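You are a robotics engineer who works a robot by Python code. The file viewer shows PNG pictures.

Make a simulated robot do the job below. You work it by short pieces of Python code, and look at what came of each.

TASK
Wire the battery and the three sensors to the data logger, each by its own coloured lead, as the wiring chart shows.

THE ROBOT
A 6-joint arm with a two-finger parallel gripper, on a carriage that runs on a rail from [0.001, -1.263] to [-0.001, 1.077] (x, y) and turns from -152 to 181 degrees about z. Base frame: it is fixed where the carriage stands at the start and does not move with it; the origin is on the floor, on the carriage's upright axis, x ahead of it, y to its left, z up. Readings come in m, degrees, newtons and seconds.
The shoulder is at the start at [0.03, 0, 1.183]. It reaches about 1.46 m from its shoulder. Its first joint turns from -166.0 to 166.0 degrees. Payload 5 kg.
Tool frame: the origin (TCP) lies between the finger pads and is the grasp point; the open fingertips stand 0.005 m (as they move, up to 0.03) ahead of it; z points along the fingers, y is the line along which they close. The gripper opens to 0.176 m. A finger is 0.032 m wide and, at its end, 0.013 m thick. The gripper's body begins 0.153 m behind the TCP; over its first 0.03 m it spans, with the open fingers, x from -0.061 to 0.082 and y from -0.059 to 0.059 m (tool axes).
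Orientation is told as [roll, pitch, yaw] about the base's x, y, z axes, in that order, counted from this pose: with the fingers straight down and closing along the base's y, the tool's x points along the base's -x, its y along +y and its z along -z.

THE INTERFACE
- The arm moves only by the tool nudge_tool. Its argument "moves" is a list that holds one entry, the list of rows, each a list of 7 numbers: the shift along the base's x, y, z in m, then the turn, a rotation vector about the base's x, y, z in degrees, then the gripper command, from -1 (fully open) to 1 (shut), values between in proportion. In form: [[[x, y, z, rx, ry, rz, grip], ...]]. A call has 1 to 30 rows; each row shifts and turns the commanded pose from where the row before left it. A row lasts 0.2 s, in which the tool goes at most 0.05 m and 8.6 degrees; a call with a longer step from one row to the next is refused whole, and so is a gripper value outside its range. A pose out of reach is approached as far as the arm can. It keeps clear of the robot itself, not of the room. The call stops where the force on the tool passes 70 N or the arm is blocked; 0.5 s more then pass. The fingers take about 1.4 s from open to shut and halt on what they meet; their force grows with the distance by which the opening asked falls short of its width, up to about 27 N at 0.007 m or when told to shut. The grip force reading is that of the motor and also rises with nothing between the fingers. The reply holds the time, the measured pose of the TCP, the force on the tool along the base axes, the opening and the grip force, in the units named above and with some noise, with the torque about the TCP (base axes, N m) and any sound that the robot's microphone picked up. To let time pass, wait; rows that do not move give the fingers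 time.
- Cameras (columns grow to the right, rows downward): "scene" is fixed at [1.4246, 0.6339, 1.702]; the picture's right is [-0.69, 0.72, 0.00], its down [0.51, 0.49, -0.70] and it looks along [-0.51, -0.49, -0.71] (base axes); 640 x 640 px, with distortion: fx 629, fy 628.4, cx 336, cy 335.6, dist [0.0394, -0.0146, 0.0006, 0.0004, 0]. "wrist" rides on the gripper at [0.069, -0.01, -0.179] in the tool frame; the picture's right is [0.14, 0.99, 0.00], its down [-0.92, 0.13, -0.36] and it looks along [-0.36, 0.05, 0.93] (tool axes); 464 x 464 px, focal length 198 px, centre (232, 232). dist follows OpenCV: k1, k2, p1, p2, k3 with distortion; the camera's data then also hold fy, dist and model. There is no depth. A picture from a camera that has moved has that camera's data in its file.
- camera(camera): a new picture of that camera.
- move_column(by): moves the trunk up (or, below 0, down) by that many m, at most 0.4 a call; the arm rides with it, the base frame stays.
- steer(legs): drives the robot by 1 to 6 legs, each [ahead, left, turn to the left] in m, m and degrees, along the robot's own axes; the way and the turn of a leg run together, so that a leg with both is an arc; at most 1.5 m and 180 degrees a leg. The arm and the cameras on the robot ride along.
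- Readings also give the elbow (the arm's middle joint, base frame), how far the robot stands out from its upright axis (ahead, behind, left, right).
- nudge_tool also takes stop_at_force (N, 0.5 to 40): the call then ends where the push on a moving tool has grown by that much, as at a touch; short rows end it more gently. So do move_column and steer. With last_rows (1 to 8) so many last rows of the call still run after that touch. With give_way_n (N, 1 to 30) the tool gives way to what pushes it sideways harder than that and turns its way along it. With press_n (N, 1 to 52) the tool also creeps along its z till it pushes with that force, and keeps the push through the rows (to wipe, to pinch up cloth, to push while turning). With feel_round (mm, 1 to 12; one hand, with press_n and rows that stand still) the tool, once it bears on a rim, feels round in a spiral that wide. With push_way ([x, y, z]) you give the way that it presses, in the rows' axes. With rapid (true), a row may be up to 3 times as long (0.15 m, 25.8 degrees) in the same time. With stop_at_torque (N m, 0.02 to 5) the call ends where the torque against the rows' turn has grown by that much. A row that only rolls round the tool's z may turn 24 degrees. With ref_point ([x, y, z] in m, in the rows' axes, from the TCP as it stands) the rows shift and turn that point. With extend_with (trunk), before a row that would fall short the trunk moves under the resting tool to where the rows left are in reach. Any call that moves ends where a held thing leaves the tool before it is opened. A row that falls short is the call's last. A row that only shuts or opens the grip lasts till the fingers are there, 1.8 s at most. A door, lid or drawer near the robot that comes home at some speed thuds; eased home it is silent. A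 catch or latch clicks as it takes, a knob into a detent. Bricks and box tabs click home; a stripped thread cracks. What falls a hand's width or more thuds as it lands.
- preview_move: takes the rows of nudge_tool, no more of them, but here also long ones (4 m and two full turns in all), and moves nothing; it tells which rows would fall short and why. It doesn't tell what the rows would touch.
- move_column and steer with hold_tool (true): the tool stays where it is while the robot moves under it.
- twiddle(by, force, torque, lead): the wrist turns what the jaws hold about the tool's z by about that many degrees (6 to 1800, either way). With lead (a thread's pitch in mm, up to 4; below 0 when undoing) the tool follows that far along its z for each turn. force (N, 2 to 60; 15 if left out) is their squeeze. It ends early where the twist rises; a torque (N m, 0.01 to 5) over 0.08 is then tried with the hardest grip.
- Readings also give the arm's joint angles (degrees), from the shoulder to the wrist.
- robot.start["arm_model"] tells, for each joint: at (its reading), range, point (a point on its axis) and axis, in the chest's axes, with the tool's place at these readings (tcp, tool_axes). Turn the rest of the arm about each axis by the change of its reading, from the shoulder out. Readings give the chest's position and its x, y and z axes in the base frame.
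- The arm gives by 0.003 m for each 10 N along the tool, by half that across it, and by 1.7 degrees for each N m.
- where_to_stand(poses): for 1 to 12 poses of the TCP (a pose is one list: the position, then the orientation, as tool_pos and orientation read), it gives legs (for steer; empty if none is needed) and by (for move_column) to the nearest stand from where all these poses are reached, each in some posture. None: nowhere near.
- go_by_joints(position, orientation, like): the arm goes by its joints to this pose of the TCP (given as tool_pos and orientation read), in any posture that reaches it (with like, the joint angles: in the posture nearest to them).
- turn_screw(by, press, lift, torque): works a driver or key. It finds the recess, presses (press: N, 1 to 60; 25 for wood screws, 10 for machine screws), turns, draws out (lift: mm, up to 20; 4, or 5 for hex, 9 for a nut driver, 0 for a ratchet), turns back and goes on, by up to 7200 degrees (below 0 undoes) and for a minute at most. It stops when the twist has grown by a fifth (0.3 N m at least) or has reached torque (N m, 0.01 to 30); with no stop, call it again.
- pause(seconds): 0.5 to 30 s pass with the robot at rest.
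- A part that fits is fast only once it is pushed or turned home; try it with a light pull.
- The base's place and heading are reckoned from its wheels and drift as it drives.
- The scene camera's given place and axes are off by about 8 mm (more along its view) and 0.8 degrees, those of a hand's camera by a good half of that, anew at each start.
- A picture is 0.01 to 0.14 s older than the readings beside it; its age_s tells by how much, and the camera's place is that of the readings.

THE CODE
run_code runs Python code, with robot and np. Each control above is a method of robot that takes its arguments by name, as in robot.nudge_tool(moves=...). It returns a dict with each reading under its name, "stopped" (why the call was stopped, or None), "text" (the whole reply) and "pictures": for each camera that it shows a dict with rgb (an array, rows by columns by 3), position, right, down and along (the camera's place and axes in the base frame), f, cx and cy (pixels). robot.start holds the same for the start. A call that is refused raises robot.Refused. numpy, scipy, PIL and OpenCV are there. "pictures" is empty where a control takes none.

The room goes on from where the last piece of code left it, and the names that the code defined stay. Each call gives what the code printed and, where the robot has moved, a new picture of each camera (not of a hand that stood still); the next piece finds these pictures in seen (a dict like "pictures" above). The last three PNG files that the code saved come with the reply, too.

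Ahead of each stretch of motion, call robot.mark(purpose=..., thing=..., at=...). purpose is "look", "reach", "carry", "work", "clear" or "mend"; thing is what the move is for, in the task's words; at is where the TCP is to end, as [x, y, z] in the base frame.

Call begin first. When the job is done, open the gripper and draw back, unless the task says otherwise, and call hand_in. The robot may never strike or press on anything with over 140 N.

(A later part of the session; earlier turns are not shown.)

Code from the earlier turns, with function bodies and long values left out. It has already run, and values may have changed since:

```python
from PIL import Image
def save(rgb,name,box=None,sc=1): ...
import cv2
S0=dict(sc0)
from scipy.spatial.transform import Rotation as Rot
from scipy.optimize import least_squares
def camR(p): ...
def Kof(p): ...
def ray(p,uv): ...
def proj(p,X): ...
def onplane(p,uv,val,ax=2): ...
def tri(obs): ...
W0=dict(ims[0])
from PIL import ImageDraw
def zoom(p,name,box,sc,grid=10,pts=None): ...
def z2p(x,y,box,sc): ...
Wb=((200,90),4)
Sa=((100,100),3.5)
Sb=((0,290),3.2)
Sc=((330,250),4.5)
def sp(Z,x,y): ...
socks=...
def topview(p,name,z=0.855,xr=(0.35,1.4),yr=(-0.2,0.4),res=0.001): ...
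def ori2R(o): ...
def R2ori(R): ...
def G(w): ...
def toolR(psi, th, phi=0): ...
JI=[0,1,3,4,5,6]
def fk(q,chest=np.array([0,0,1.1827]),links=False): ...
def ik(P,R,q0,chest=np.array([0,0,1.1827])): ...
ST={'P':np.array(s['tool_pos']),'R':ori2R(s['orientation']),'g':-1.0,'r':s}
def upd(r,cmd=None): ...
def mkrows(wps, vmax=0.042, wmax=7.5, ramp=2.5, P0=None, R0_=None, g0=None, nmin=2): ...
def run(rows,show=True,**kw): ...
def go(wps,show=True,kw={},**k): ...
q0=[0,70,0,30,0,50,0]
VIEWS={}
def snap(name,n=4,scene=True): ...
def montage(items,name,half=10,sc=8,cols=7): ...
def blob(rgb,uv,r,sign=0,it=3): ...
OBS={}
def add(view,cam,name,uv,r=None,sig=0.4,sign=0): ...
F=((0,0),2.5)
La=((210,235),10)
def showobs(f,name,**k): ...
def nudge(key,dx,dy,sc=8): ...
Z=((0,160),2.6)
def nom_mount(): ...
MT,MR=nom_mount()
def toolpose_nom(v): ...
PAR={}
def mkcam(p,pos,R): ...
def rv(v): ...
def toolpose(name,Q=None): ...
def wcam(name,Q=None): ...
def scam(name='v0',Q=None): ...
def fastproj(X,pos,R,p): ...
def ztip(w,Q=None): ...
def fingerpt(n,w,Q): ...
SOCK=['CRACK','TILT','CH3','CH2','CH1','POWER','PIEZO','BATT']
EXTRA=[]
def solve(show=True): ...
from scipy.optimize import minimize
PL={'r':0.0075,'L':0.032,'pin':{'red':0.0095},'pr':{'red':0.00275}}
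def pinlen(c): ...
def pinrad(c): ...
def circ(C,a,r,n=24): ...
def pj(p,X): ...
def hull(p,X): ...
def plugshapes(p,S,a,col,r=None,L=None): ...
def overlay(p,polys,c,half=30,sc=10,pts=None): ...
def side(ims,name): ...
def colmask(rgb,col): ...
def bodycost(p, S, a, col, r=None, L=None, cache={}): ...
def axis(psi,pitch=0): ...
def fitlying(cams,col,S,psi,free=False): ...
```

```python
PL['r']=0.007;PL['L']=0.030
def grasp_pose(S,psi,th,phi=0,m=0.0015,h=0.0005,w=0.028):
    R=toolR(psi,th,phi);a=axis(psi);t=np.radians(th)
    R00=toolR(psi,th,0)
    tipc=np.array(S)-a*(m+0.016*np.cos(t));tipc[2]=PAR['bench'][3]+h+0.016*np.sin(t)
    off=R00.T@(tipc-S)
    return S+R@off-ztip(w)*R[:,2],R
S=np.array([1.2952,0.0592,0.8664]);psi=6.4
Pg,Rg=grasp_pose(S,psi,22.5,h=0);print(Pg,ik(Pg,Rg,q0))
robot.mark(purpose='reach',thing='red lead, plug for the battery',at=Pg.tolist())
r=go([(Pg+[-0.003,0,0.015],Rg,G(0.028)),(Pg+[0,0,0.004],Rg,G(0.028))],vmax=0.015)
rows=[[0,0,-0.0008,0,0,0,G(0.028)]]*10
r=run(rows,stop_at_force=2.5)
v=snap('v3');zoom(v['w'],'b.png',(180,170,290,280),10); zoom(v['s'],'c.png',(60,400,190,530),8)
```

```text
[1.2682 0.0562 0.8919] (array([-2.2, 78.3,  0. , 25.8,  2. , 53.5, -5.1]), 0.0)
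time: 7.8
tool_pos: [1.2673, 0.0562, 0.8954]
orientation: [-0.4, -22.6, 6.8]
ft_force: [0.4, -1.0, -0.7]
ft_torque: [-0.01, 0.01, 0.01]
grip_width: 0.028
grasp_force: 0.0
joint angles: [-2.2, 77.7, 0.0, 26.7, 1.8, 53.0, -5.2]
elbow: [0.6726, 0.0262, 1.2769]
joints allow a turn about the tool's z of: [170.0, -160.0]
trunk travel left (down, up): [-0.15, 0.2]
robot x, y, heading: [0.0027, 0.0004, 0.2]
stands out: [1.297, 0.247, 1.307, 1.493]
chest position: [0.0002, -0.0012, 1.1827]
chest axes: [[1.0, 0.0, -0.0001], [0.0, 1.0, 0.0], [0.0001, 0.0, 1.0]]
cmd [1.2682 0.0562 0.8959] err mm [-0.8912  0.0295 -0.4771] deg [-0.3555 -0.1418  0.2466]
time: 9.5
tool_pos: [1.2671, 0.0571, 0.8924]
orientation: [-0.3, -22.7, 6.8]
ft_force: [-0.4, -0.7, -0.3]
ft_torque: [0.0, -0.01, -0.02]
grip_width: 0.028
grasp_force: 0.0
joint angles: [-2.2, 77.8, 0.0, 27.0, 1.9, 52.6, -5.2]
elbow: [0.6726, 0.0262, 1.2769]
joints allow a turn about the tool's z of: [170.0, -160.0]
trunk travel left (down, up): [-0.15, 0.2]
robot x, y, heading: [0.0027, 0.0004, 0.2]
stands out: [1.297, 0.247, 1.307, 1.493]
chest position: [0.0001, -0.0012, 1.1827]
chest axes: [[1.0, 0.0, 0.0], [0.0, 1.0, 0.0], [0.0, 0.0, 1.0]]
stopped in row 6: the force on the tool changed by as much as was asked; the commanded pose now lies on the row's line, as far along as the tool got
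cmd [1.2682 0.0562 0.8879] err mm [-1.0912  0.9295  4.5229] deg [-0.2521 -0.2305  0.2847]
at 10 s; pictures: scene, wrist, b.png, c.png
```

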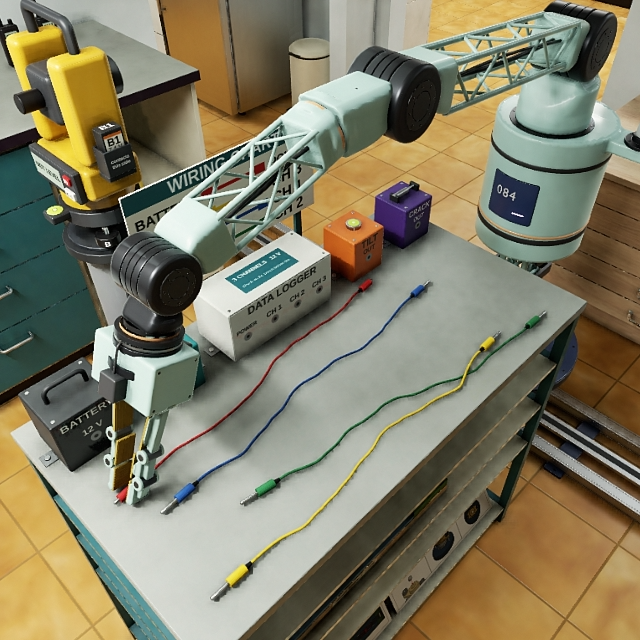

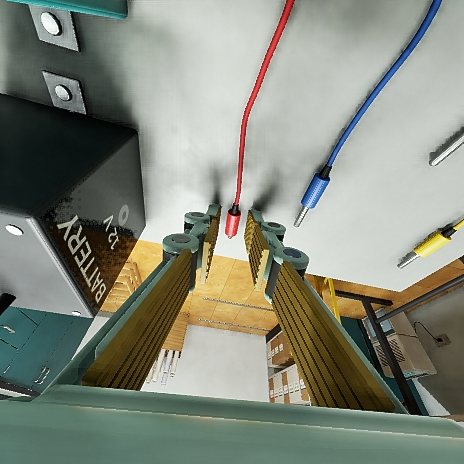

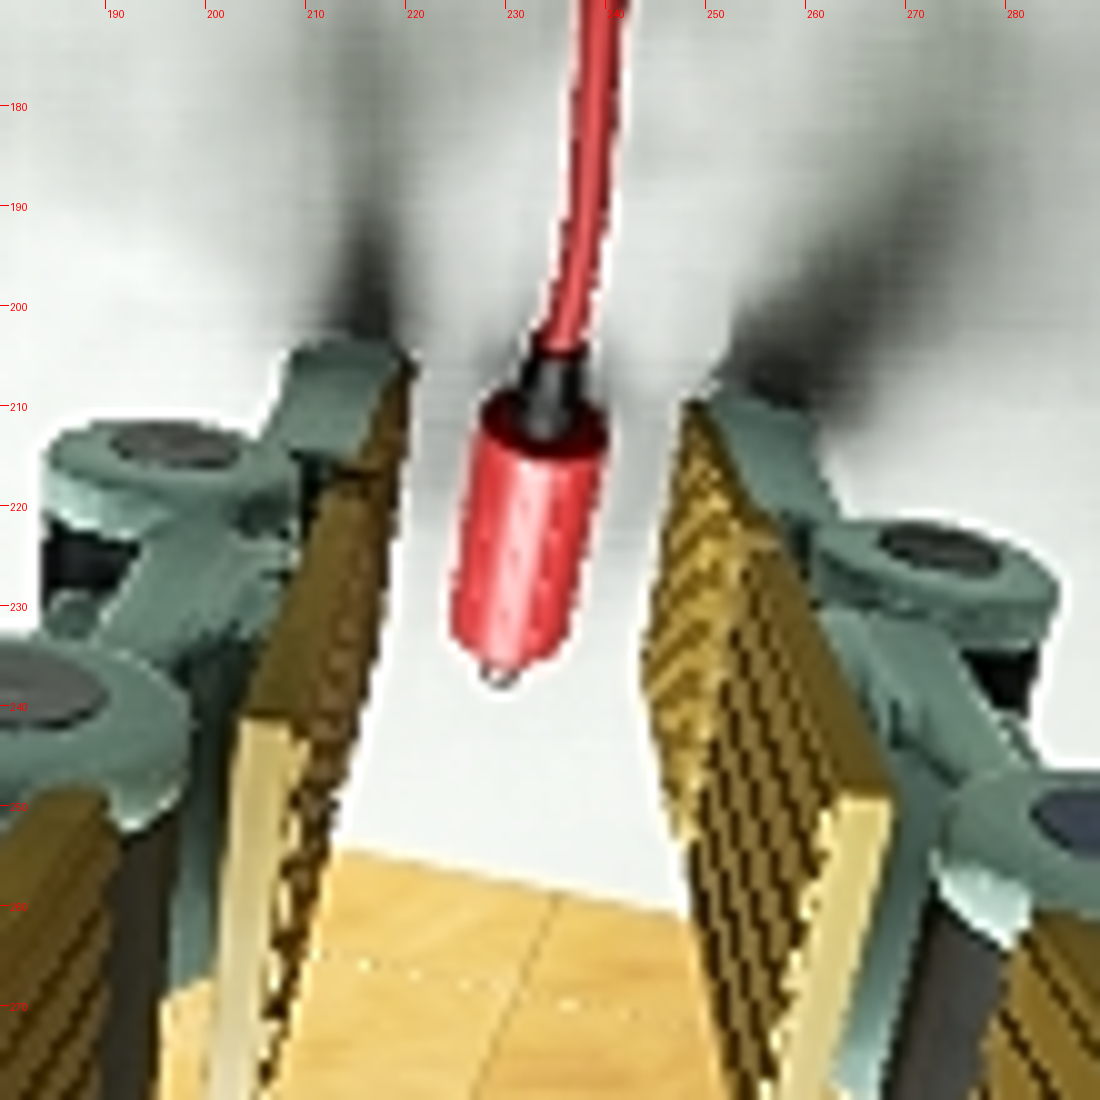

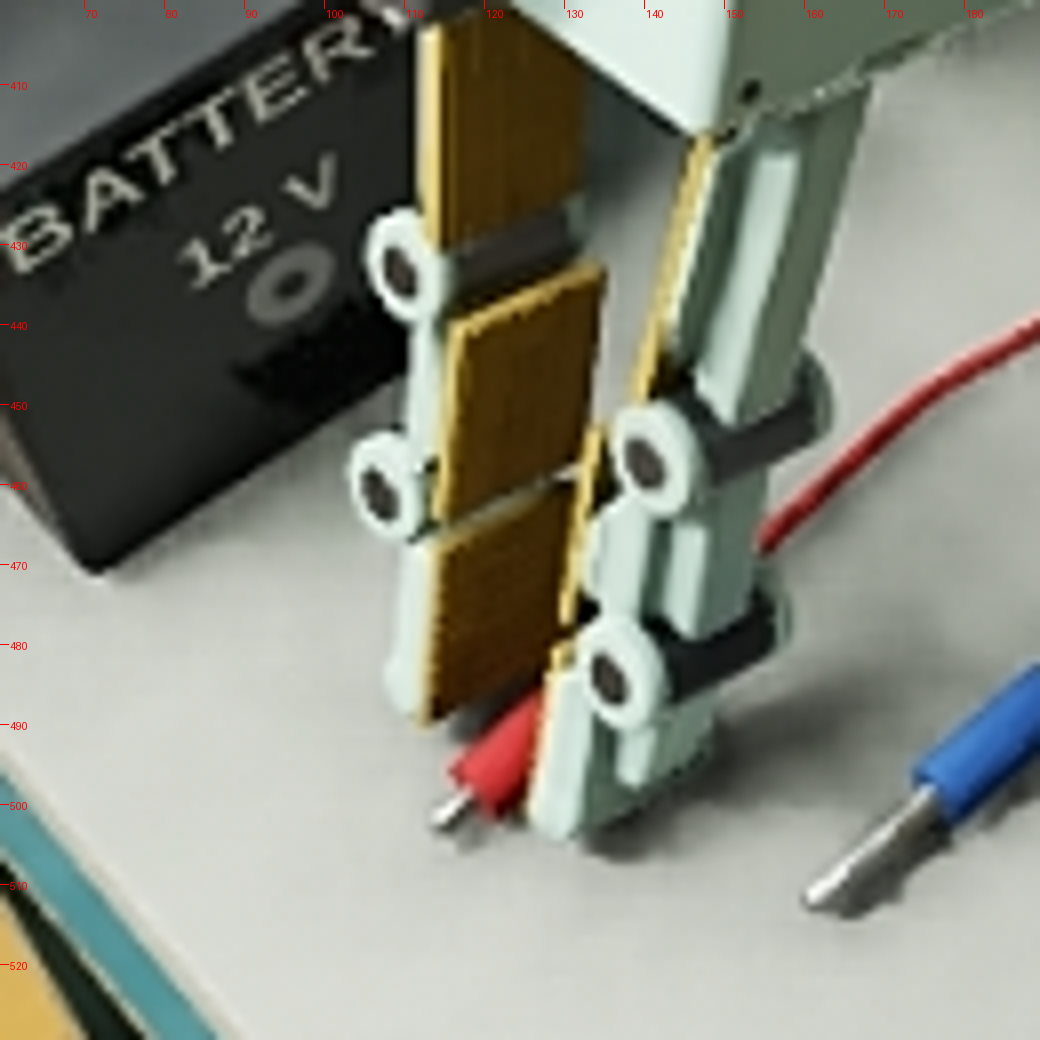

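```python
ST['P']=np.array([Pg[0],Pg[1],0.8924]);ST['R']=Rg.copy()
def run(rows,show=True,**kw):
    P=ST['P'].copy();R=ST['R'].copy();path=[(P.copy(),R.copy())]
    for w in rows: P=P+np.array(w[:3]); R=Rot.from_rotvec(w[3:6],degrees=True).as_matrix()@R; path.append((P.copy(),R.copy()))
    r=robot.nudge_tool(moves=[[list(map(float,w)) for w in rows]],**kw); ST['g']=rows[-1][6]; upd(r,(P,R))
    if r['stopped'] and 'stopped in row' in r['text']:
        import re
        i=int(re.search(r'stopped in row (\d+)',r['text']).group(1));a,b=path[i-1][0],path[i][0]
        if np.linalg.norm(b-a)>1e-6:
            d=(b-a)/np.linalg.norm(b-a);ST['P']=a+d*((ST['mP']-a)@d);ST['R']=path[i][1]
    if show:
        print(' | '.join(l for l in r['text'].split('\n') if not l.startswith(('elbow','trunk','stands','chest','robot x','joints allow'))))
        print('   cmd',ST['P'],'err mm',((ST['mP']-ST['P'])*1000).round(1),'deg',Rot.from_matrix(ST['mR']@ST['R'].T).as_rotvec(degrees=True).round(2))
    return r
r=run([[0,0,0,0,0,0,1.0]])
v=snap('v4');zoom(v['w'],'b.png',(180,170,290,280),10); zoom(v['s'],'c.png',(60,400,190,530),8)
```

```text
time: 10.1 | tool_pos: [1.2671, 0.0571, 0.8923] | orientation: [-0.3, -22.7, 6.8] | ft_force: [0.3, 0.5, 0.6] | mean force: [-0.04, 0.16, -0.12] | ft_torque: [-0.04, -0.02, 0.0] | grip_width: 0.0138 | grasp_force: 26.9 | joint angles: [-2.2, 77.8, 0.0, 27.0, 1.9, 52.6, -5.2]
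   cmd [1.2682 0.0562 0.8924] err mm [-1.1  0.9 -0.1] deg [-0.25 -0.23  0.28]
at 10 s; pictures: scene, wrist, b.png, c.png
```

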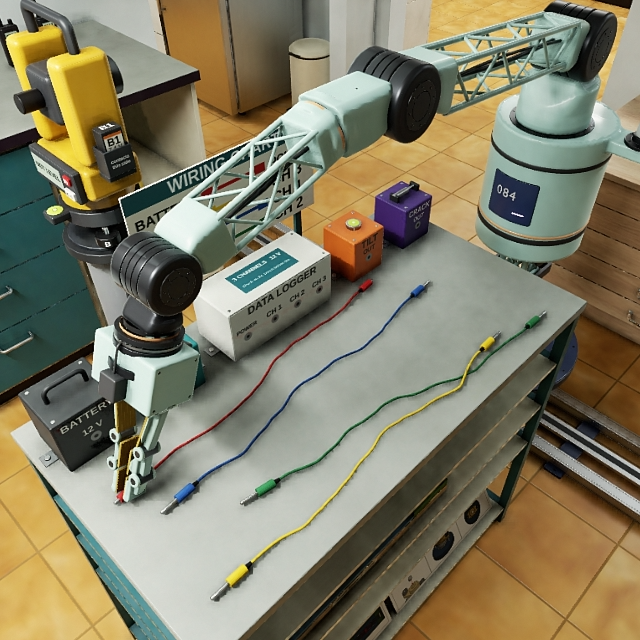

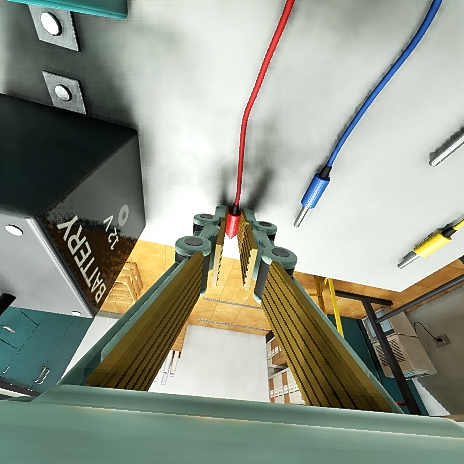

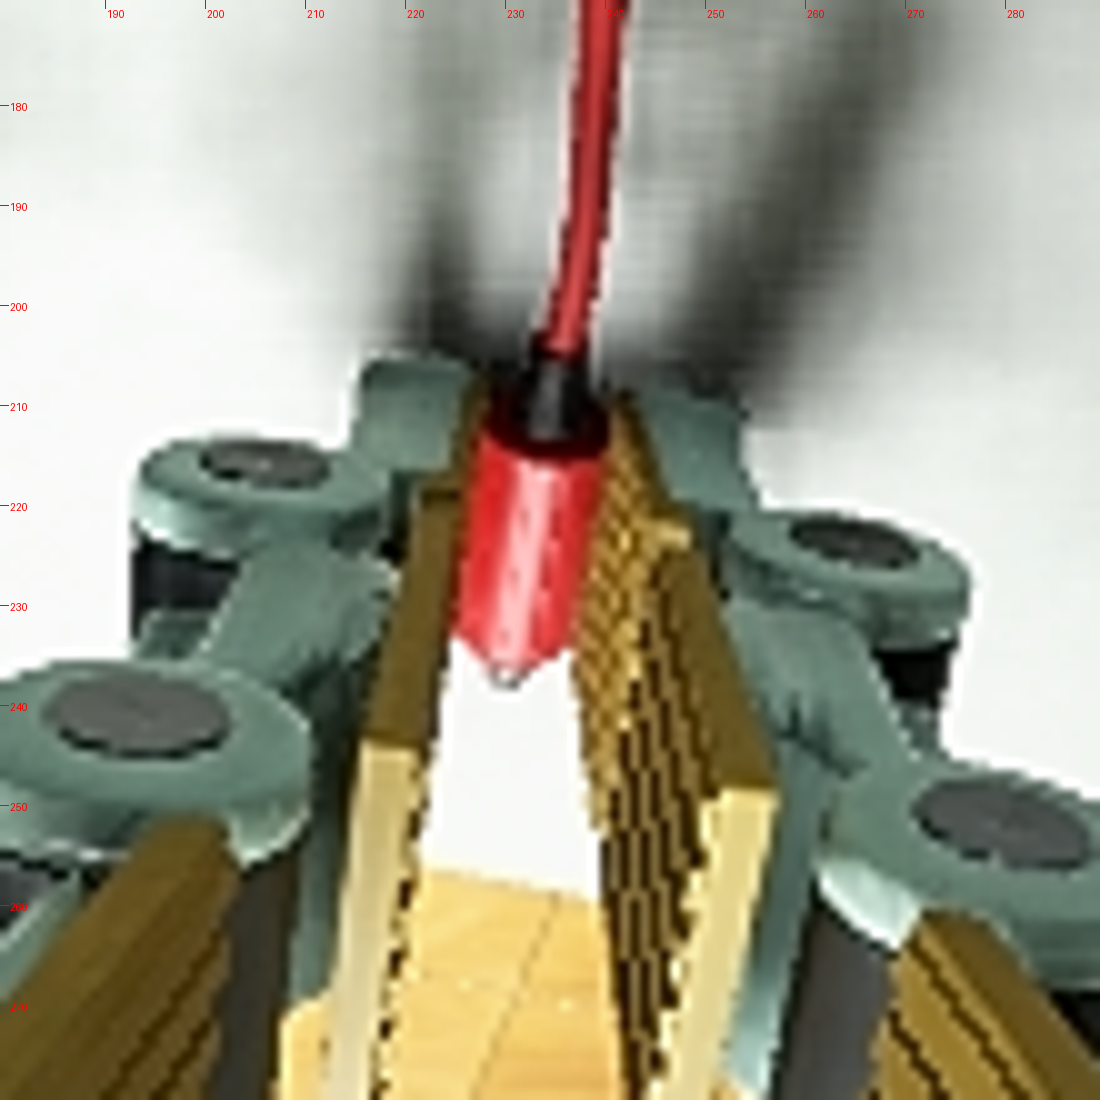

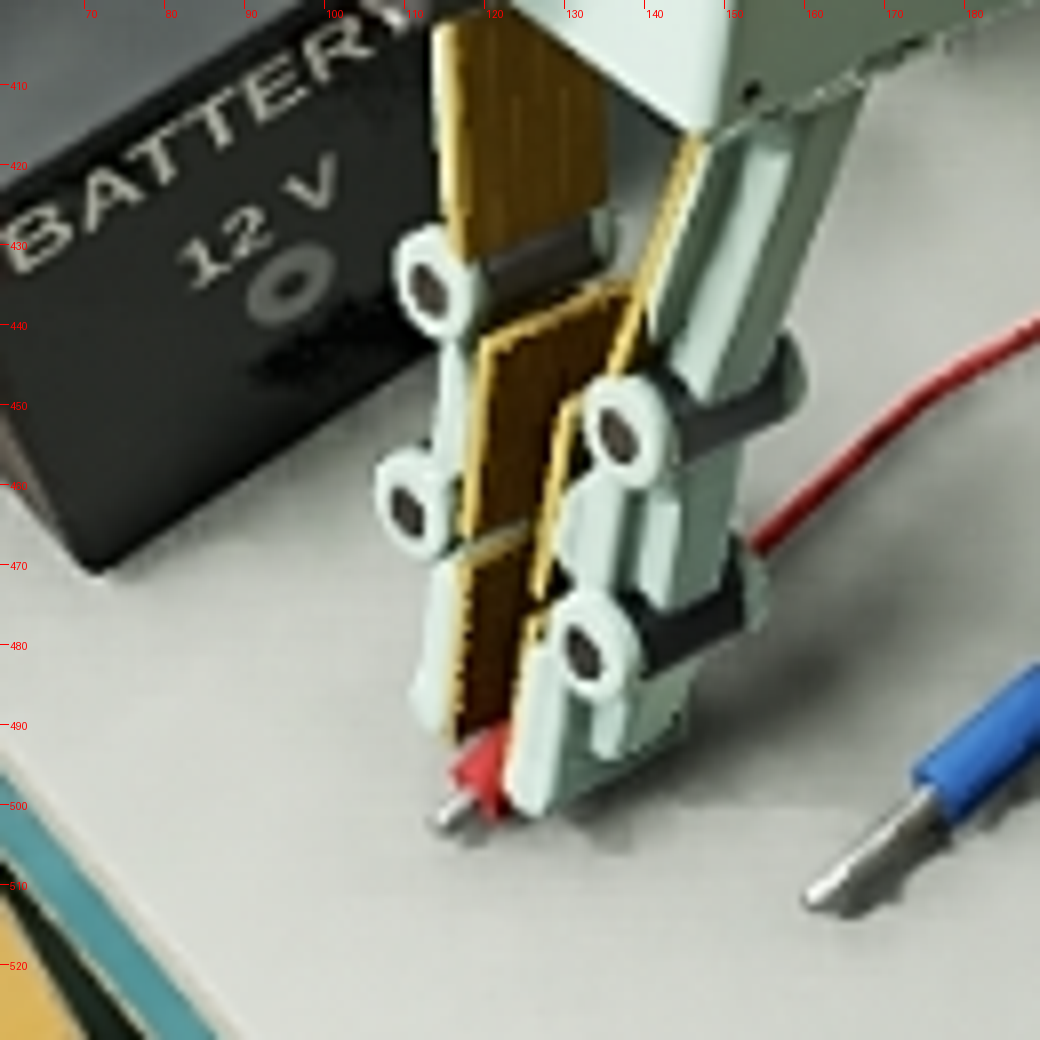

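```python
P_,R_=toolpose('v4');HS=R_.T@(S-P_);HA=R_.T@axis(psi);print(HS,HA)
HS[1]=0;HA[1]=0;HA/=np.linalg.norm(HA)
def theta(HA): return np.degrees(np.arctan2(HA[2],-HA[0]))
def plugpose(Sw,psi,phi):
    R=toolR(psi,theta(HA),phi);return np.array(Sw)-R@HS,R
BOXES={'crack':(0.431,0.521,-0.128,-0.037,0.96),'tilt':(0.591,0.681,-0.128,-0.037,0.96),'logger':(0.745,0.995,-0.148,-0.037,0.975),'piezo':(1.06,1.151,-0.128,-0.037,0.96),'batt':(1.21,1.321,-0.137,-0.037,0.971),
 'crackT':(0.435,0.517,-0.1,-0.065,0.98),'tiltT':(0.62,0.655,-0.1,-0.065,0.972),'piezoT':(1.065,1.145,-0.1,-0.065,0.99),'battT':(1.225,1.305,-0.1,-0.075,1.005),'chart':(0.66,1.09,-0.18,-0.145,1.2),'bench':(0.39,1.35,-0.18,0.34,0.8594)}
def grippts(w):
    zt=ztip(w);pts=[]
    for sy in(1,-1):
        for sx in (1,0,-1):
            for z in np.linspace(0,0.1,11):
                for y in (0,0.013 if z<0.03 else 0.031): pts.append([sx*(0.016 if z<0.03 else 0.018),sy*(w/2+y),zt-z])
            for f in np.linspace(0,1,8):
                pts.append([sx*0.018,sy*((w/2+0.031)*(1-f)+0.059*f),(zt-0.1)*(1-f)-0.153*f])
    for x in np.linspace(-0.061,0.085,7):
        for y in np.linspace(-0.062,0.062,5):
            for z in (-0.153,-0.2,-0.25): pts.append([x,y,z])
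    return np.array(pts)
def clear(P,R,w):
    X=P+grippts(w)@R.T;o={}
    for k,(x0,x1,y0,y1,z1) in BOXES.items():
        d=np.c_[np.maximum(x0-X[:,0],X[:,0]-x1),np.maximum(y0-X[:,1],X[:,1]-y1),X[:,2]-z1]
        o[k]=np.where((d<0).all(1),d.max(1),np.linalg.norm(np.maximum(d,0),axis=1)).min()
    return o
def check(wps,w,chest=None,every=2,**k):
    rows,PP,RR=mkrows(wps,**k);q=np.array(ST['r']['joint angles']);chest=np.array(ST['r']['chest position']) if chest is None else chest
    for i in sorted(set(list(range(0,len(PP),every))+[len(PP)-1])):
        q,e=ik(PP[i],RR[i].as_matrix(),q,chest);c=clear(PP[i],RR[i].as_matrix(),w);b=c.pop('bench');m=min(c,key=c.get)
        print(i,PP[i].round(3),q[JI],e,m,round(c[m]*1000),'bench',round(b*1000))
    return rows
K=PAR['XBATT']
Pi,Ri=plugpose(K+[0,0.0095+0.010,0],-90,27)
wps=[(ST['P']+[-0.004,0,0.022],ST['R'],1),(*plugpose([1.278,0.02,0.908],-42,14),1),(Pi,Ri,1)]
check(wps,0.014,vmax=0.02)
print(ik(*plugpose(K,-90,27),[0,70,0,30,0,50,90]),clear(*plugpose(K,-90,27),0.03))
```

```text
[-0.0168 -0.0004  0.0349] [-0.9229 -0.0018  0.3851]
0 [1.268 0.056 0.892] [-2.2 78.2 25.9  2.  53.5 -5. ] 0.0 batt 42 bench 1
2 [1.265 0.056 0.91 ] [-2.2 76.6 27.6  2.  53.4 -5. ] 0.0 batt 48 bench 19
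4 [1.26  0.054 0.923] [-2.6 73.  34.9 -0.3 48.2  9.4] 0.0 batt 50 bench 31
6 [1.255 0.047 0.929] [-3.  70.9 39.5 -3.8 44.6 26.6] 0.0 batt 42 bench 36
8 [1.253 0.039 0.933] [-3.3 70.  41.6 -7.8 43.1 44.2] 0.0 batt 35 bench 38
10 [1.252 0.032 0.933] [ -4.1  69.5  43.2 -13.9  41.8  63.6] 0.0 batt 31 bench 38
12 [1.252 0.025 0.933] [ -5.3  69.6  44.1 -22.9  41.6  85.3] 0.0 batt 30 bench 37
14 [1.253 0.018 0.931] [ -6.4  71.   41.9 -30.   45.  104.9] 0.0 batt 27 bench 35
16 [1.254 0.012 0.928] [ -7.3  73.3  37.4 -33.7  50.2 118.4] 0.0 batt 23 bench 32
17 [1.254 0.011 0.928] [ -7.4  73.7  36.5 -34.   51.2 120.3] 0.0 batt 23 bench 31
(array([ -6.3,  73.3,   0. ,  37.5, -34. ,  50.1, 119.6]), 0.0) {'crack': np.float64(0.5901428029124062), 'tilt': np.float64(0.44046853479746084), 'logger': np.float64(0.15052868144888684), 'piezo': np.float64(0.04879356836645058), 'batt': np.float64(0.003100965627856618), 'crackT': np.float64(0.5925975011397742), 'tiltT': np.float64(0.4651768200296578), 'piezoT': np.float64(0.07336760925160515), 'battT': np.float64(0.04110096562785662), 'chart': np.float64(0.14350248875779664), 'bench': np.float64(0.02678598535798893)}
at 10 s; pictures: none, as the robot has not moved
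```

```python
robot.mark(purpose='carry',thing='red lead, plug for the battery',at=plugpose(K,-90,27)[0].tolist())
r=go(wps,vmax=0.02)
v=snap('v5')
def heldview(name,col,sock,hw=35,hs=30,fn='a.png'):
    P,R=toolpose(name);S=P+R@HS;a=R@HA;K=PAR['X'+sock];ims=[]
    for p,h in ((wcam(name),hw),(scam(name),hs)):
        sh=plugshapes(p,S,a,col)[:2]+[pj(p,circ(K,np.array([0,1.,0]),0.009)),pj(p,circ(K,np.array([0,1.,0]),0.0035))]
        ims.append(overlay(p,sh,pj(p,(K+S)/2)[0],h,320/h))
    side(ims,fn);T=S+a*pinlen(col)
    print('tip-socket mm',((T-K)*1000).round(1),'axis',a.round(4))
heldview('v5','red','BATT');zoom(v['w'],'b.png',(0,0,464,464),2.5,20);zoom(v['s'],'c.png',(40,360,170,490),8)
```

```text
time: 13.8 | tool_pos: [1.2524, 0.0117, 0.9284] | orientation: [28.7, -20.2, -100.5] | ft_force: [0.6, -0.5, -1.1] | ft_torque: [-0.02, 0.02, -0.02] | grip_width: 0.0138 | grasp_force: 27.0 | joint angles: [-7.3, 73.7, 0.0, 36.5, -34.0, 51.2, 119.9]
   cmd [1.2537 0.0114 0.9279] err mm [-1.3  0.3  0.5] deg [-0.09  0.21  0.16]
tip-socket mm [0.5 8.9 1.5] axis [ 0.0031 -1.      0.0004]
at 14 s; pictures: scene, wrist, a.png, b.png, c.png
```

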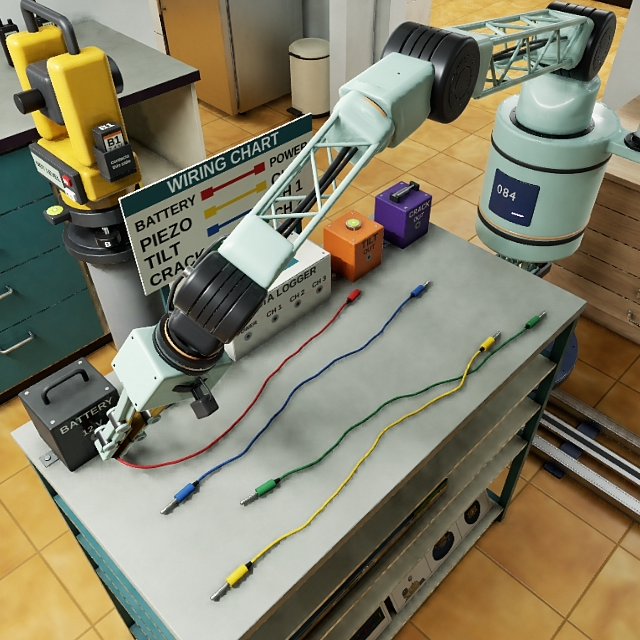

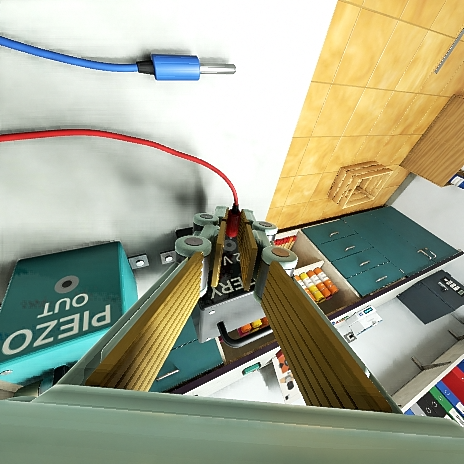

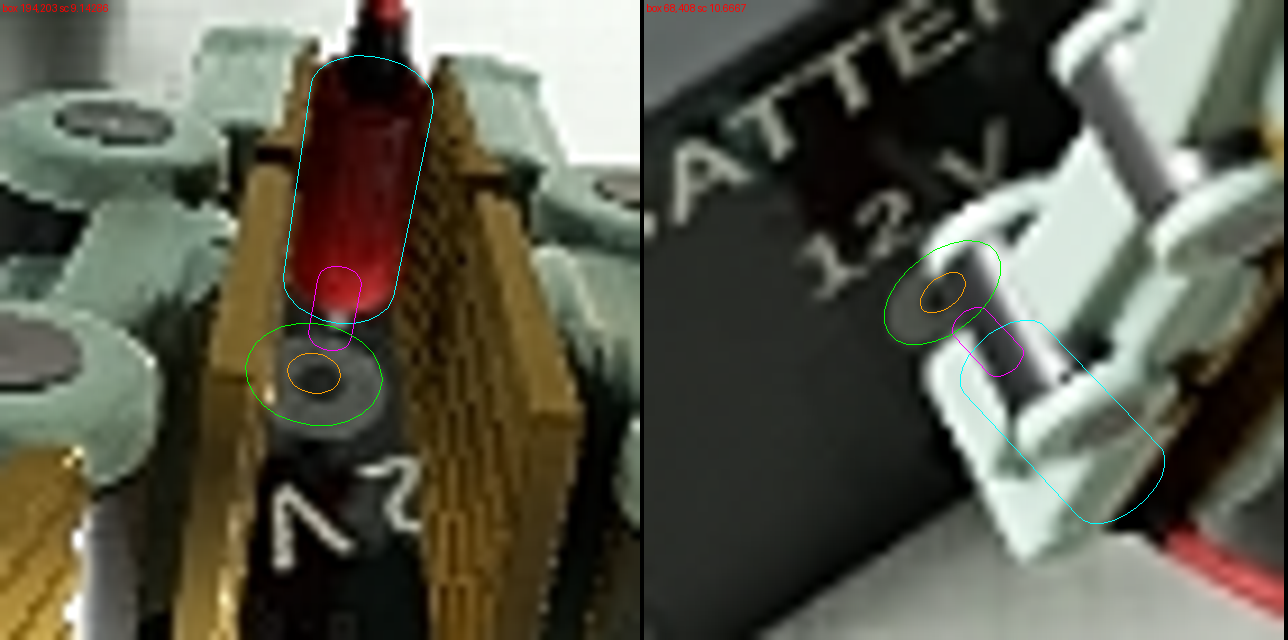

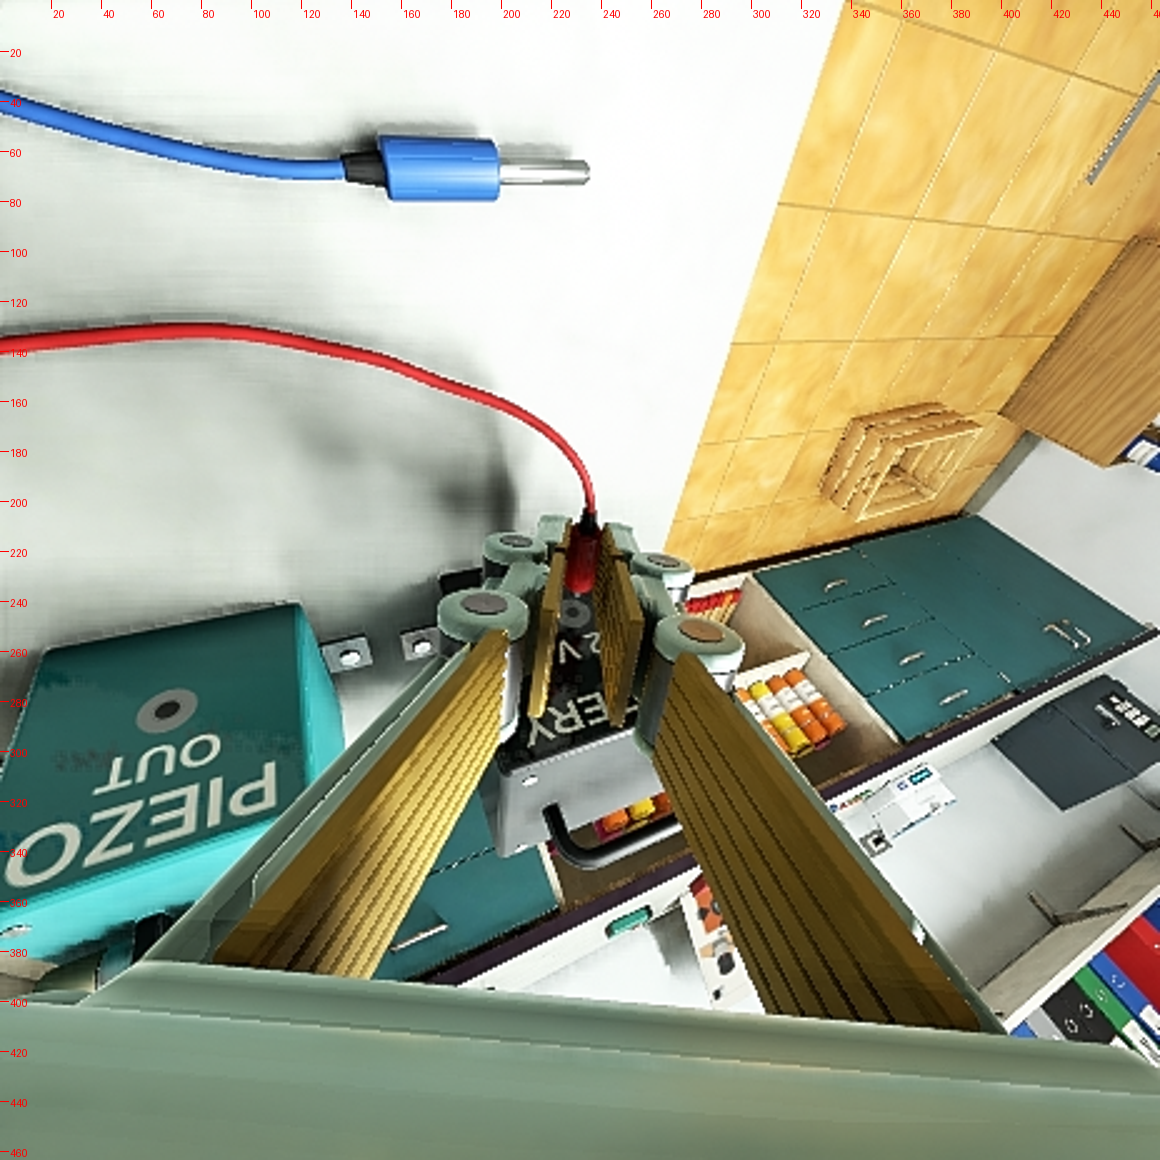

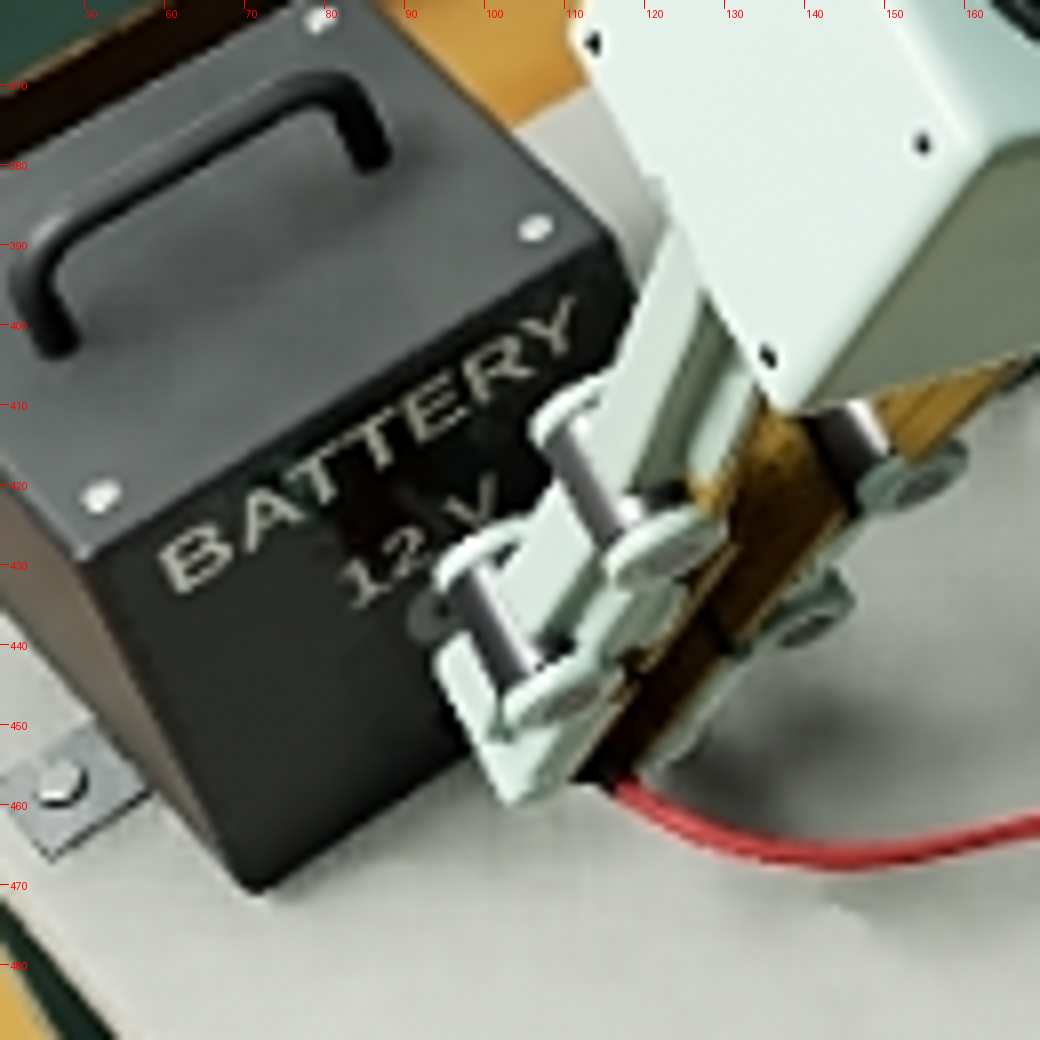

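```python
def getcam(v,c): return wcam(v) if c=='w' else scam(v)
def pred(v,c,n):
    if n.startswith('T_'):
        P,R=toolpose(v);X=P+R@fingerpt(n,VIEWS[v]['gw'],PAR)
    else: X=PAR['X'+n]
    return pj(getcam(v,c),X)[0]
def auto(v,c,n,r,sig=0.3,sign=0): add(v,c,n,pred(v,c,n),r,sig,sign)
def ellfit(v,c,n,rad,sig=0.25,normal=(0,1.,0),mask=None,X=None):
    # slide the projected ring outline over the picture to its best edge
    from scipy.ndimage import map_coordinates as mc
    p=getcam(v,c);X=PAR['X'+n] if X is None else X;f=p['rgb'].astype(float);c0=pj(p,X)[0];rings=[]
    for rr in np.atleast_1d(rad):
        q=pj(p,circ(X,np.array(normal),rr,48));tg=np.roll(q,-1,0)-np.roll(q,1,0);nn=np.c_[tg[:,1],-tg[:,0]];nn/=np.linalg.norm(nn,axis=1)[:,None]
        rings.append((q,nn))
    def cost(d):
        t=0
        for q,nn in rings:
            g=np.array([sum(mc(f[...,k],(q+d+e*nn).T[::-1],order=1)-mc(f[...,k],(q+d-e*nn).T[::-1],order=1) for e in(0.4,0.8)) for k in range(3)]).T
            m=np.median(g,0);mm=np.linalg.norm(m)+1e-6;t+=np.clip(g@m/mm,0,1.4*mm).mean()
        return -t
    gs=[np.array([a,b]) for a in np.arange(-3,3.1,.5) for b in np.arange(-3,3.1,.5)];d0=min(gs,key=cost)
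    o=minimize(cost,d0,method='Nelder-Mead',options={'initial_simplex':np.vstack([d0,d0+np.eye(2)*.3]),'xatol':.01})
    OBS[(v,c,n)]=(c0+o.x,sig);return o.x.round(2),round(o.fun,1)
for rr in (0.007,0.0075,0.008,0.0085,0.009): print(rr,ellfit('v5','w','PIEZO',rr))
for rr in (0.0025,0.003,0.0035,0.004,0.0045): print(rr,ellfit('v5','w','PIEZO',rr))
for rr in (0.002,0.0025,0.003,0.0035,0.007,0.0075,0.008,0.0085): print('B',rr,ellfit('v5','w','BATT',rr))
side([overlay(VIEWS[n]['w'],[],(232,228),28,11) for n in('v4','v5')],'a.png')
def gam(p,g=0.55):
    q=dict(p);q['rgb']=(255*(p['rgb']/255.)**g).astype(np.uint8);return q
side([overlay(gam(VIEWS['v5']['w']),[],c,h,600/2/h) for c,h in(((230,236),20),((66,284),25))],'b.png')
```

```text
0.007 (array([ 2.74, -1.54]), np.float64(-15.0))
0.0075 (array([ 3.1 , -0.49]), np.float64(-28.0))
0.008 (array([2.86, 0.43]), np.float64(-55.2))
0.0085 (array([1.53, 1.46]), np.float64(-91.5))
0.009 (array([1.51, 1.46]), np.float64(-124.6))
0.0025 (array([3.22, 0.43]), np.float64(-104.0))
0.003 (array([2.25, 0.96]), np.float64(-137.1))
0.0035 (array([1.36, 1.34]), np.float64(-208.5))
0.004 (array([1.39, 1.33]), np.float64(-176.5))
0.0045 (array([0.51, 1.79]), np.float64(-105.8))
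B 0.002 (array([ 2.21, -2.37]), np.float64(-74.2))
B 0.0025 (array([0.79, 1.29]), np.float64(-90.4))
B 0.003 (array([0.73, 1.16]), np.float64(-119.6))
B 0.0035 (array([0.77, 1.13]), np.float64(-116.2))
B 0.007 (array([0.42, 3.2 ]), np.float64(-58.0))
B 0.0075 (array([0.97, 2.91]), np.float64(-65.6))
B 0.008 (array([1.28, 1.82]), np.float64(-87.9))
B 0.0085 (array([0.99, 1.52]), np.float64(-111.9))
at 14 s; pictures: a.png, b.png
```

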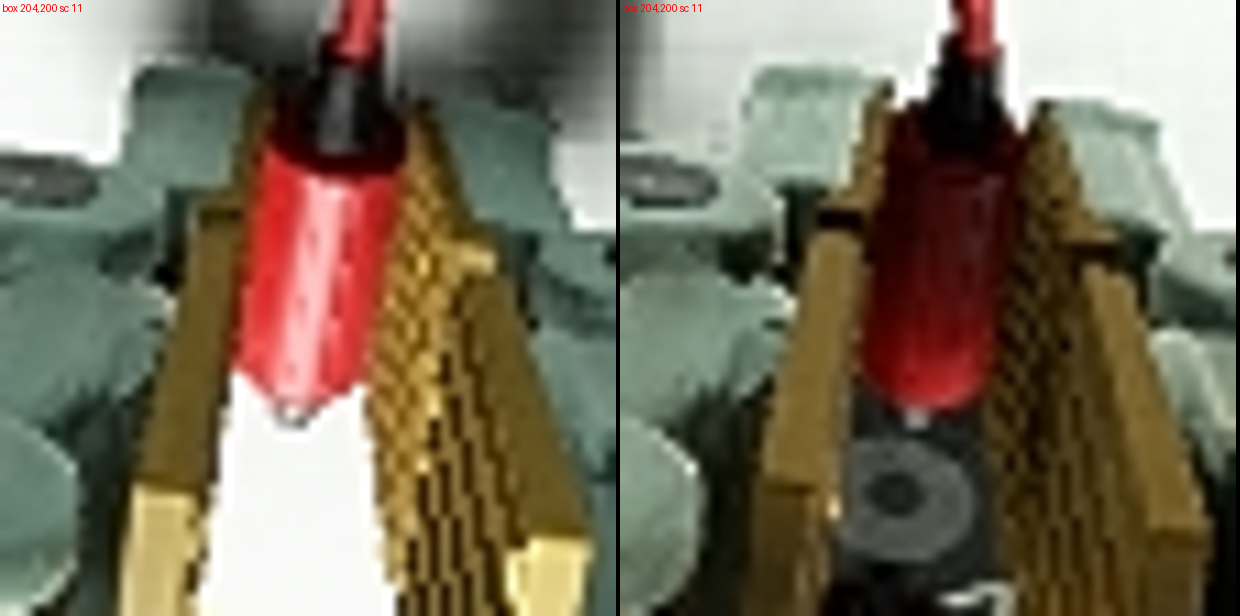

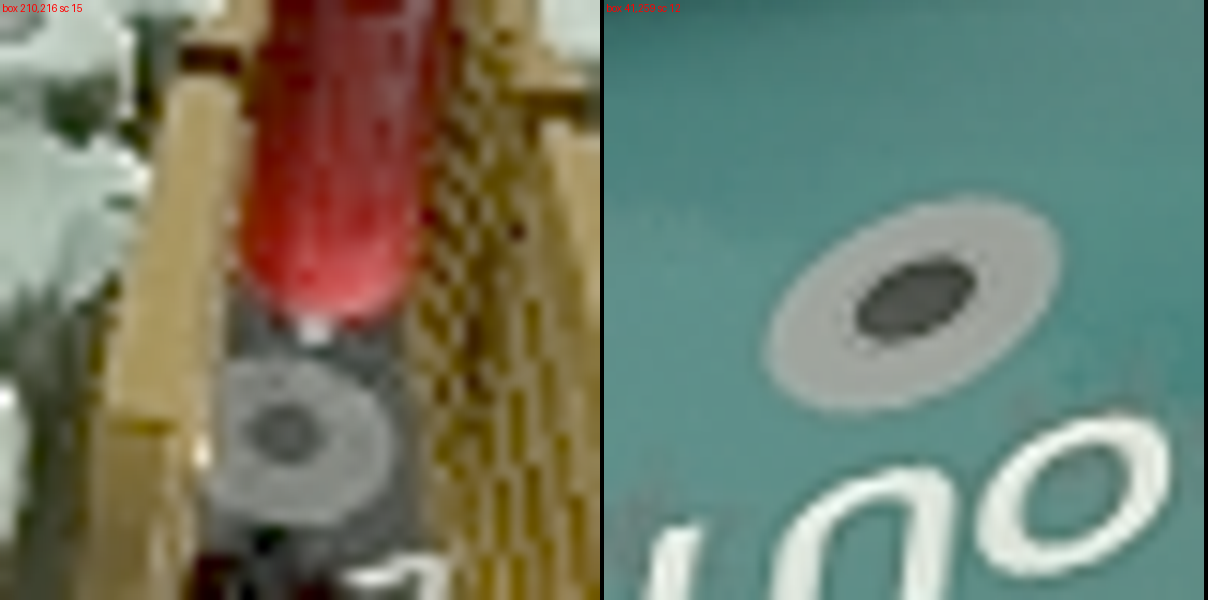

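```python
print(ellfit('v5','w','PIEZO',[0.0036,0.009],0.2),ellfit('v5','w','BATT',[0.0032,0.009],0.2),ellfit('v2','w','BATT',[0.009]),ellfit('v3','w','BATT',[0.009]))
for n in SOCK: print(n,ellfit('v0','s',n,[0.009,0.0034],0.2),end='; ')
for n in ('CH3','CH2','CH1'): print(n,ellfit('v1','w',n,[0.009,0.0034],0.3),end='; ')
add('v5','w','bat1',sp(F,530,779),6,0.4);add('v5','w','blueFtip',sp(F,588,172),None,0.7)
auto('v3','w','bat1',10,0.5)
for vv in('v3','v4'):
    for n in('T_kA_mx_L','T_kB_mx_L','T_kA_mx_R','T_kB_mx_R'): auto(vv,'s',n,3.5,0.3,-1)
Z=((180,170),10)
for n,q in {'T_kA_px_L':(265,463),'T_kA_px_R':(856,545),'T_kB_px_L':(137,713),'T_kB_px_R':(1002,824)}.items(): add('v4','w',n,sp(Z,*q),None,0.3)
Z=((40,360),8)
for n,q in {'T_kA_px_R':(555,703),'T_kB_px_R':(672,556),'T_kA_px_L':(807,620),'T_kB_px_L':(918,482)}.items(): add('v5','s',n,sp(Z,*q),None,0.5)
add('v2','w','bolt1',sp(F,227,291),None,0.5);add('v3','w','bolt1',(63,92),None,0.8);add('v5','w','bolt1',sp(F,422,647),None,0.6)
NOM3=toolpose_nom(VIEWS['v3'])
EXTRA[:]=[lambda q:[((NOM3[0]+q['pose_v3'][:3]+NOM3[1]@np.array([0.016,0,ztip(0.028,q)]))[2]-q['bench'][3]-0.0003)/0.0007]]
del OBS[('v3','w','bolt1')]
SD=solve()
showobs(lambda k:k[0] in('v3','v4','v5'),'a.png')
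Sx,ax_,_,_=fitlying([scam('v0')],'red',S,6.4);Sx,ax_,_,_=fitlying([wcam('v3')],'red',S,6.4)
```

```text
(array([1.4, 1.4]), np.float64(-336.4)) (array([0.69, 1.28]), np.float64(-227.8)) (array([0.28, 0.22]), np.float64(-142.7)) (array([ 0.4 , -2.03]), np.float64(-142.3))
CRACK (array([0.19, 0.17]), np.float64(-202.7)); TILT (array([0.27, 0.19]), np.float64(-171.2)); CH3 (array([0.21, 0.11]), np.float64(-261.0)); CH2 (array([0.18, 0.07]), np.float64(-243.1)); CH1 (array([0.27, 0.11]), np.float64(-252.2)); POWER (array([-0.02,  0.28]), np.float64(-246.8)); PIEZO (array([0.22, 0.1 ]), np.float64(-245.1)); BATT (array([0.32, 0.13]), np.float64(-312.3)); CH3 (array([ 0.15, -0.04]), np.float64(-293.6)); CH2 (array([ 0.02, -0.09]), np.float64(-302.9)); CH1 (array([-0.01, -0.11]), np.float64(-317.6)); rms px 0.2716852140223523 big {('v1', 'w', 'log2'): [-0.2, 1.1], ('v2', 'w', 'T_kB_px_L'): [1.1, -0.1], ('v5', 's', 'T_kA_px_L'): [-0.4, 1.3]}
wc [-1.7  0.8  3.7 -1.1 -7.8  1.2] +- [0.3 0.2 1.1 1.2 1.5 1.1]
sc [ 2.5  1.7  2.  -5.9 10.7  6.9] +- [1.5 1.4 1.7 1.5 1.2 1.1]
fing [15.4 16.9 18.1 44.6 19.2 94.7  0.5] +- [0.2 0.2 0.1 0.5 0.1 0.5 0.3]
zt [26.3 22.3] +- [1.2 0.4]
bench [-37.  907.4   0.8 862.1] +- [0.4 1.2 1.  1.2]
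XBATT [1263.6  -36.8  907.3] +- [0.6 0.4 1.2]
XCH1 [894.7 -37.  907.4] +- [0.5 0.4 1.2]
XCH2 [836.8 -37.1 907.4] +- [0.5 0.5 1.2]
XCH3 [778.9 -37.1 907.4] +- [0.5 0.5 1.2]
XCRACK [475.8 -37.4 907.4] +- [0.7 0.7 1.2]
XPIEZO [1104.1  -36.8  907.5] +- [0.5 0.5 1.2]
XPOWER [959.7 -36.9 907.3] +- [0.5 0.5 1.2]
XTILT [635.7 -37.2 907.4] +- [0.6 0.6 1.2]
red [1292.86   59.23    6.54] -0.727
red [1294.15   58.7     6.24] -0.679
at 14 s; pictures: a.png
```

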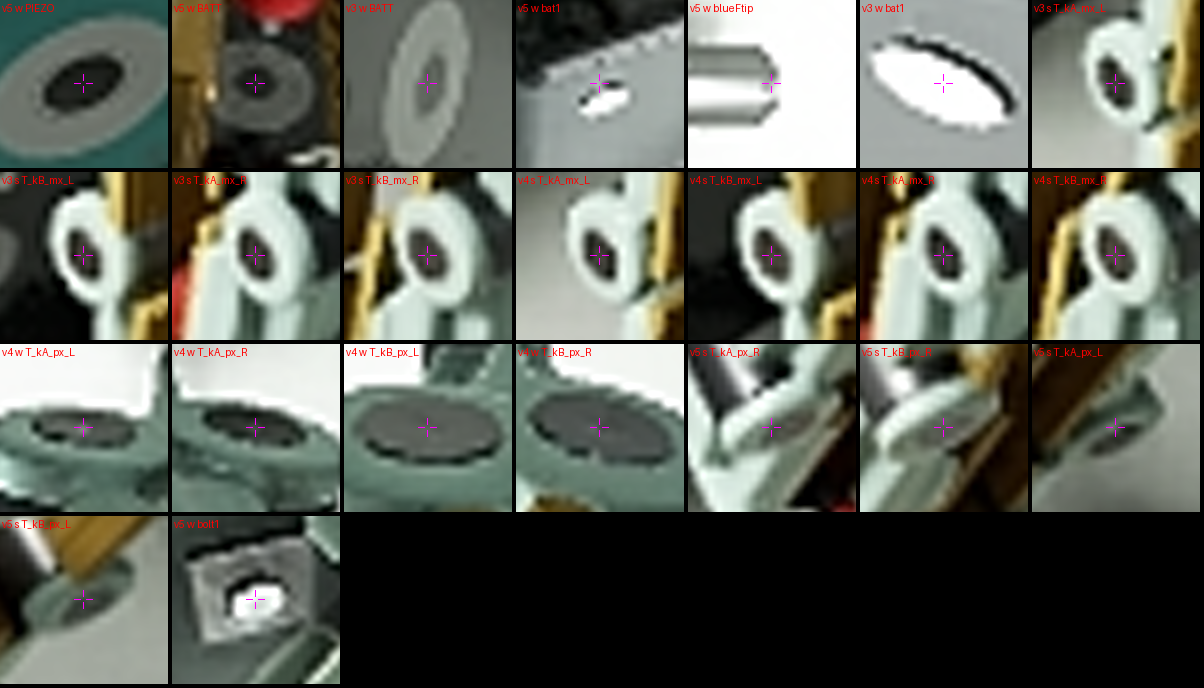

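```python
nudge(('v5','w','bat1'),4,17);nudge(('v5','w','bolt1'),3,2)
SD=solve()
S,a_,_,_=fitlying([scam('v0'),wcam('v3'),wcam('v2')],'red',S,6.4)
def sethold(view,S,a):
    global HS,HA
    P_,R_=toolpose(view);HS=R_.T@(S-P_);HA=R_.T@a;print('HS',HS,'HA',HA);HS[1]=0;HA[1]=0;HA/=np.linalg.norm(HA)
sethold('v4',S,a_)
heldview('v5','red','BATT',hw=25)
P_,R_=toolpose('v5');print(P_,ST['mP'],clear(*plugpose(PAR['XBATT'],-90,27),0.014)['batt'])
```

```text
rms px 0.2725228296879681 big {('v1', 'w', 'log2'): [-0.2, 1.1], ('v2', 'w', 'T_kB_px_L'): [1.1, -0.1], ('v5', 's', 'T_kA_px_L'): [-0.4, 1.4]}
wc [-1.8  0.8  3.6 -0.9 -7.2  1. ] +- [0.3 0.2 1.1 1.2 1.5 1.1]
sc [ 2.3  1.7  2.2 -5.9 10.5  6.9] +- [1.5 1.4 1.7 1.5 1.2 1.1]
fing [15.4 16.8 18.1 44.7 19.2 94.8  0.5] +- [0.2 0.2 0.1 0.5 0.1 0.5 0.3]
zt [26.3 22.3] +- [1.2 0.4]
bench [-37.1 907.3   1.  862.1] +- [0.4 1.2 1.  1.3]
XBATT [1263.6  -36.8  907.3] +- [0.6 0.4 1.2]
XCH1 [894.6 -37.1 907.3] +- [0.5 0.4 1.2]
XCH2 [836.7 -37.1 907.3] +- [0.5 0.5 1.2]
XCH3 [778.9 -37.1 907.3] +- [0.5 0.5 1.2]
XCRACK [475.7 -37.5 907.4] +- [0.7 0.7 1.2]
XPIEZO [1104.1  -36.8  907.3] +- [0.5 0.5 1.2]
XPOWER [959.6 -37.  907.3] +- [0.5 0.5 1.2]
XTILT [635.6 -37.3 907.3] +- [0.6 0.6 1.2]
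red [1293.91   58.86    6.21] -0.664
HS [-0.0162 -0.0002  0.0318] HA [-0.9229 -0.0051  0.385 ]
tip-socket mm [-0.1 10.4  0.8] axis [ 0.0033 -1.      0.0001]
[1.253  0.0103 0.9288] [1.2524 0.0117 0.9284] 0.0028707855523001577
at 14 s; pictures: a.png
```

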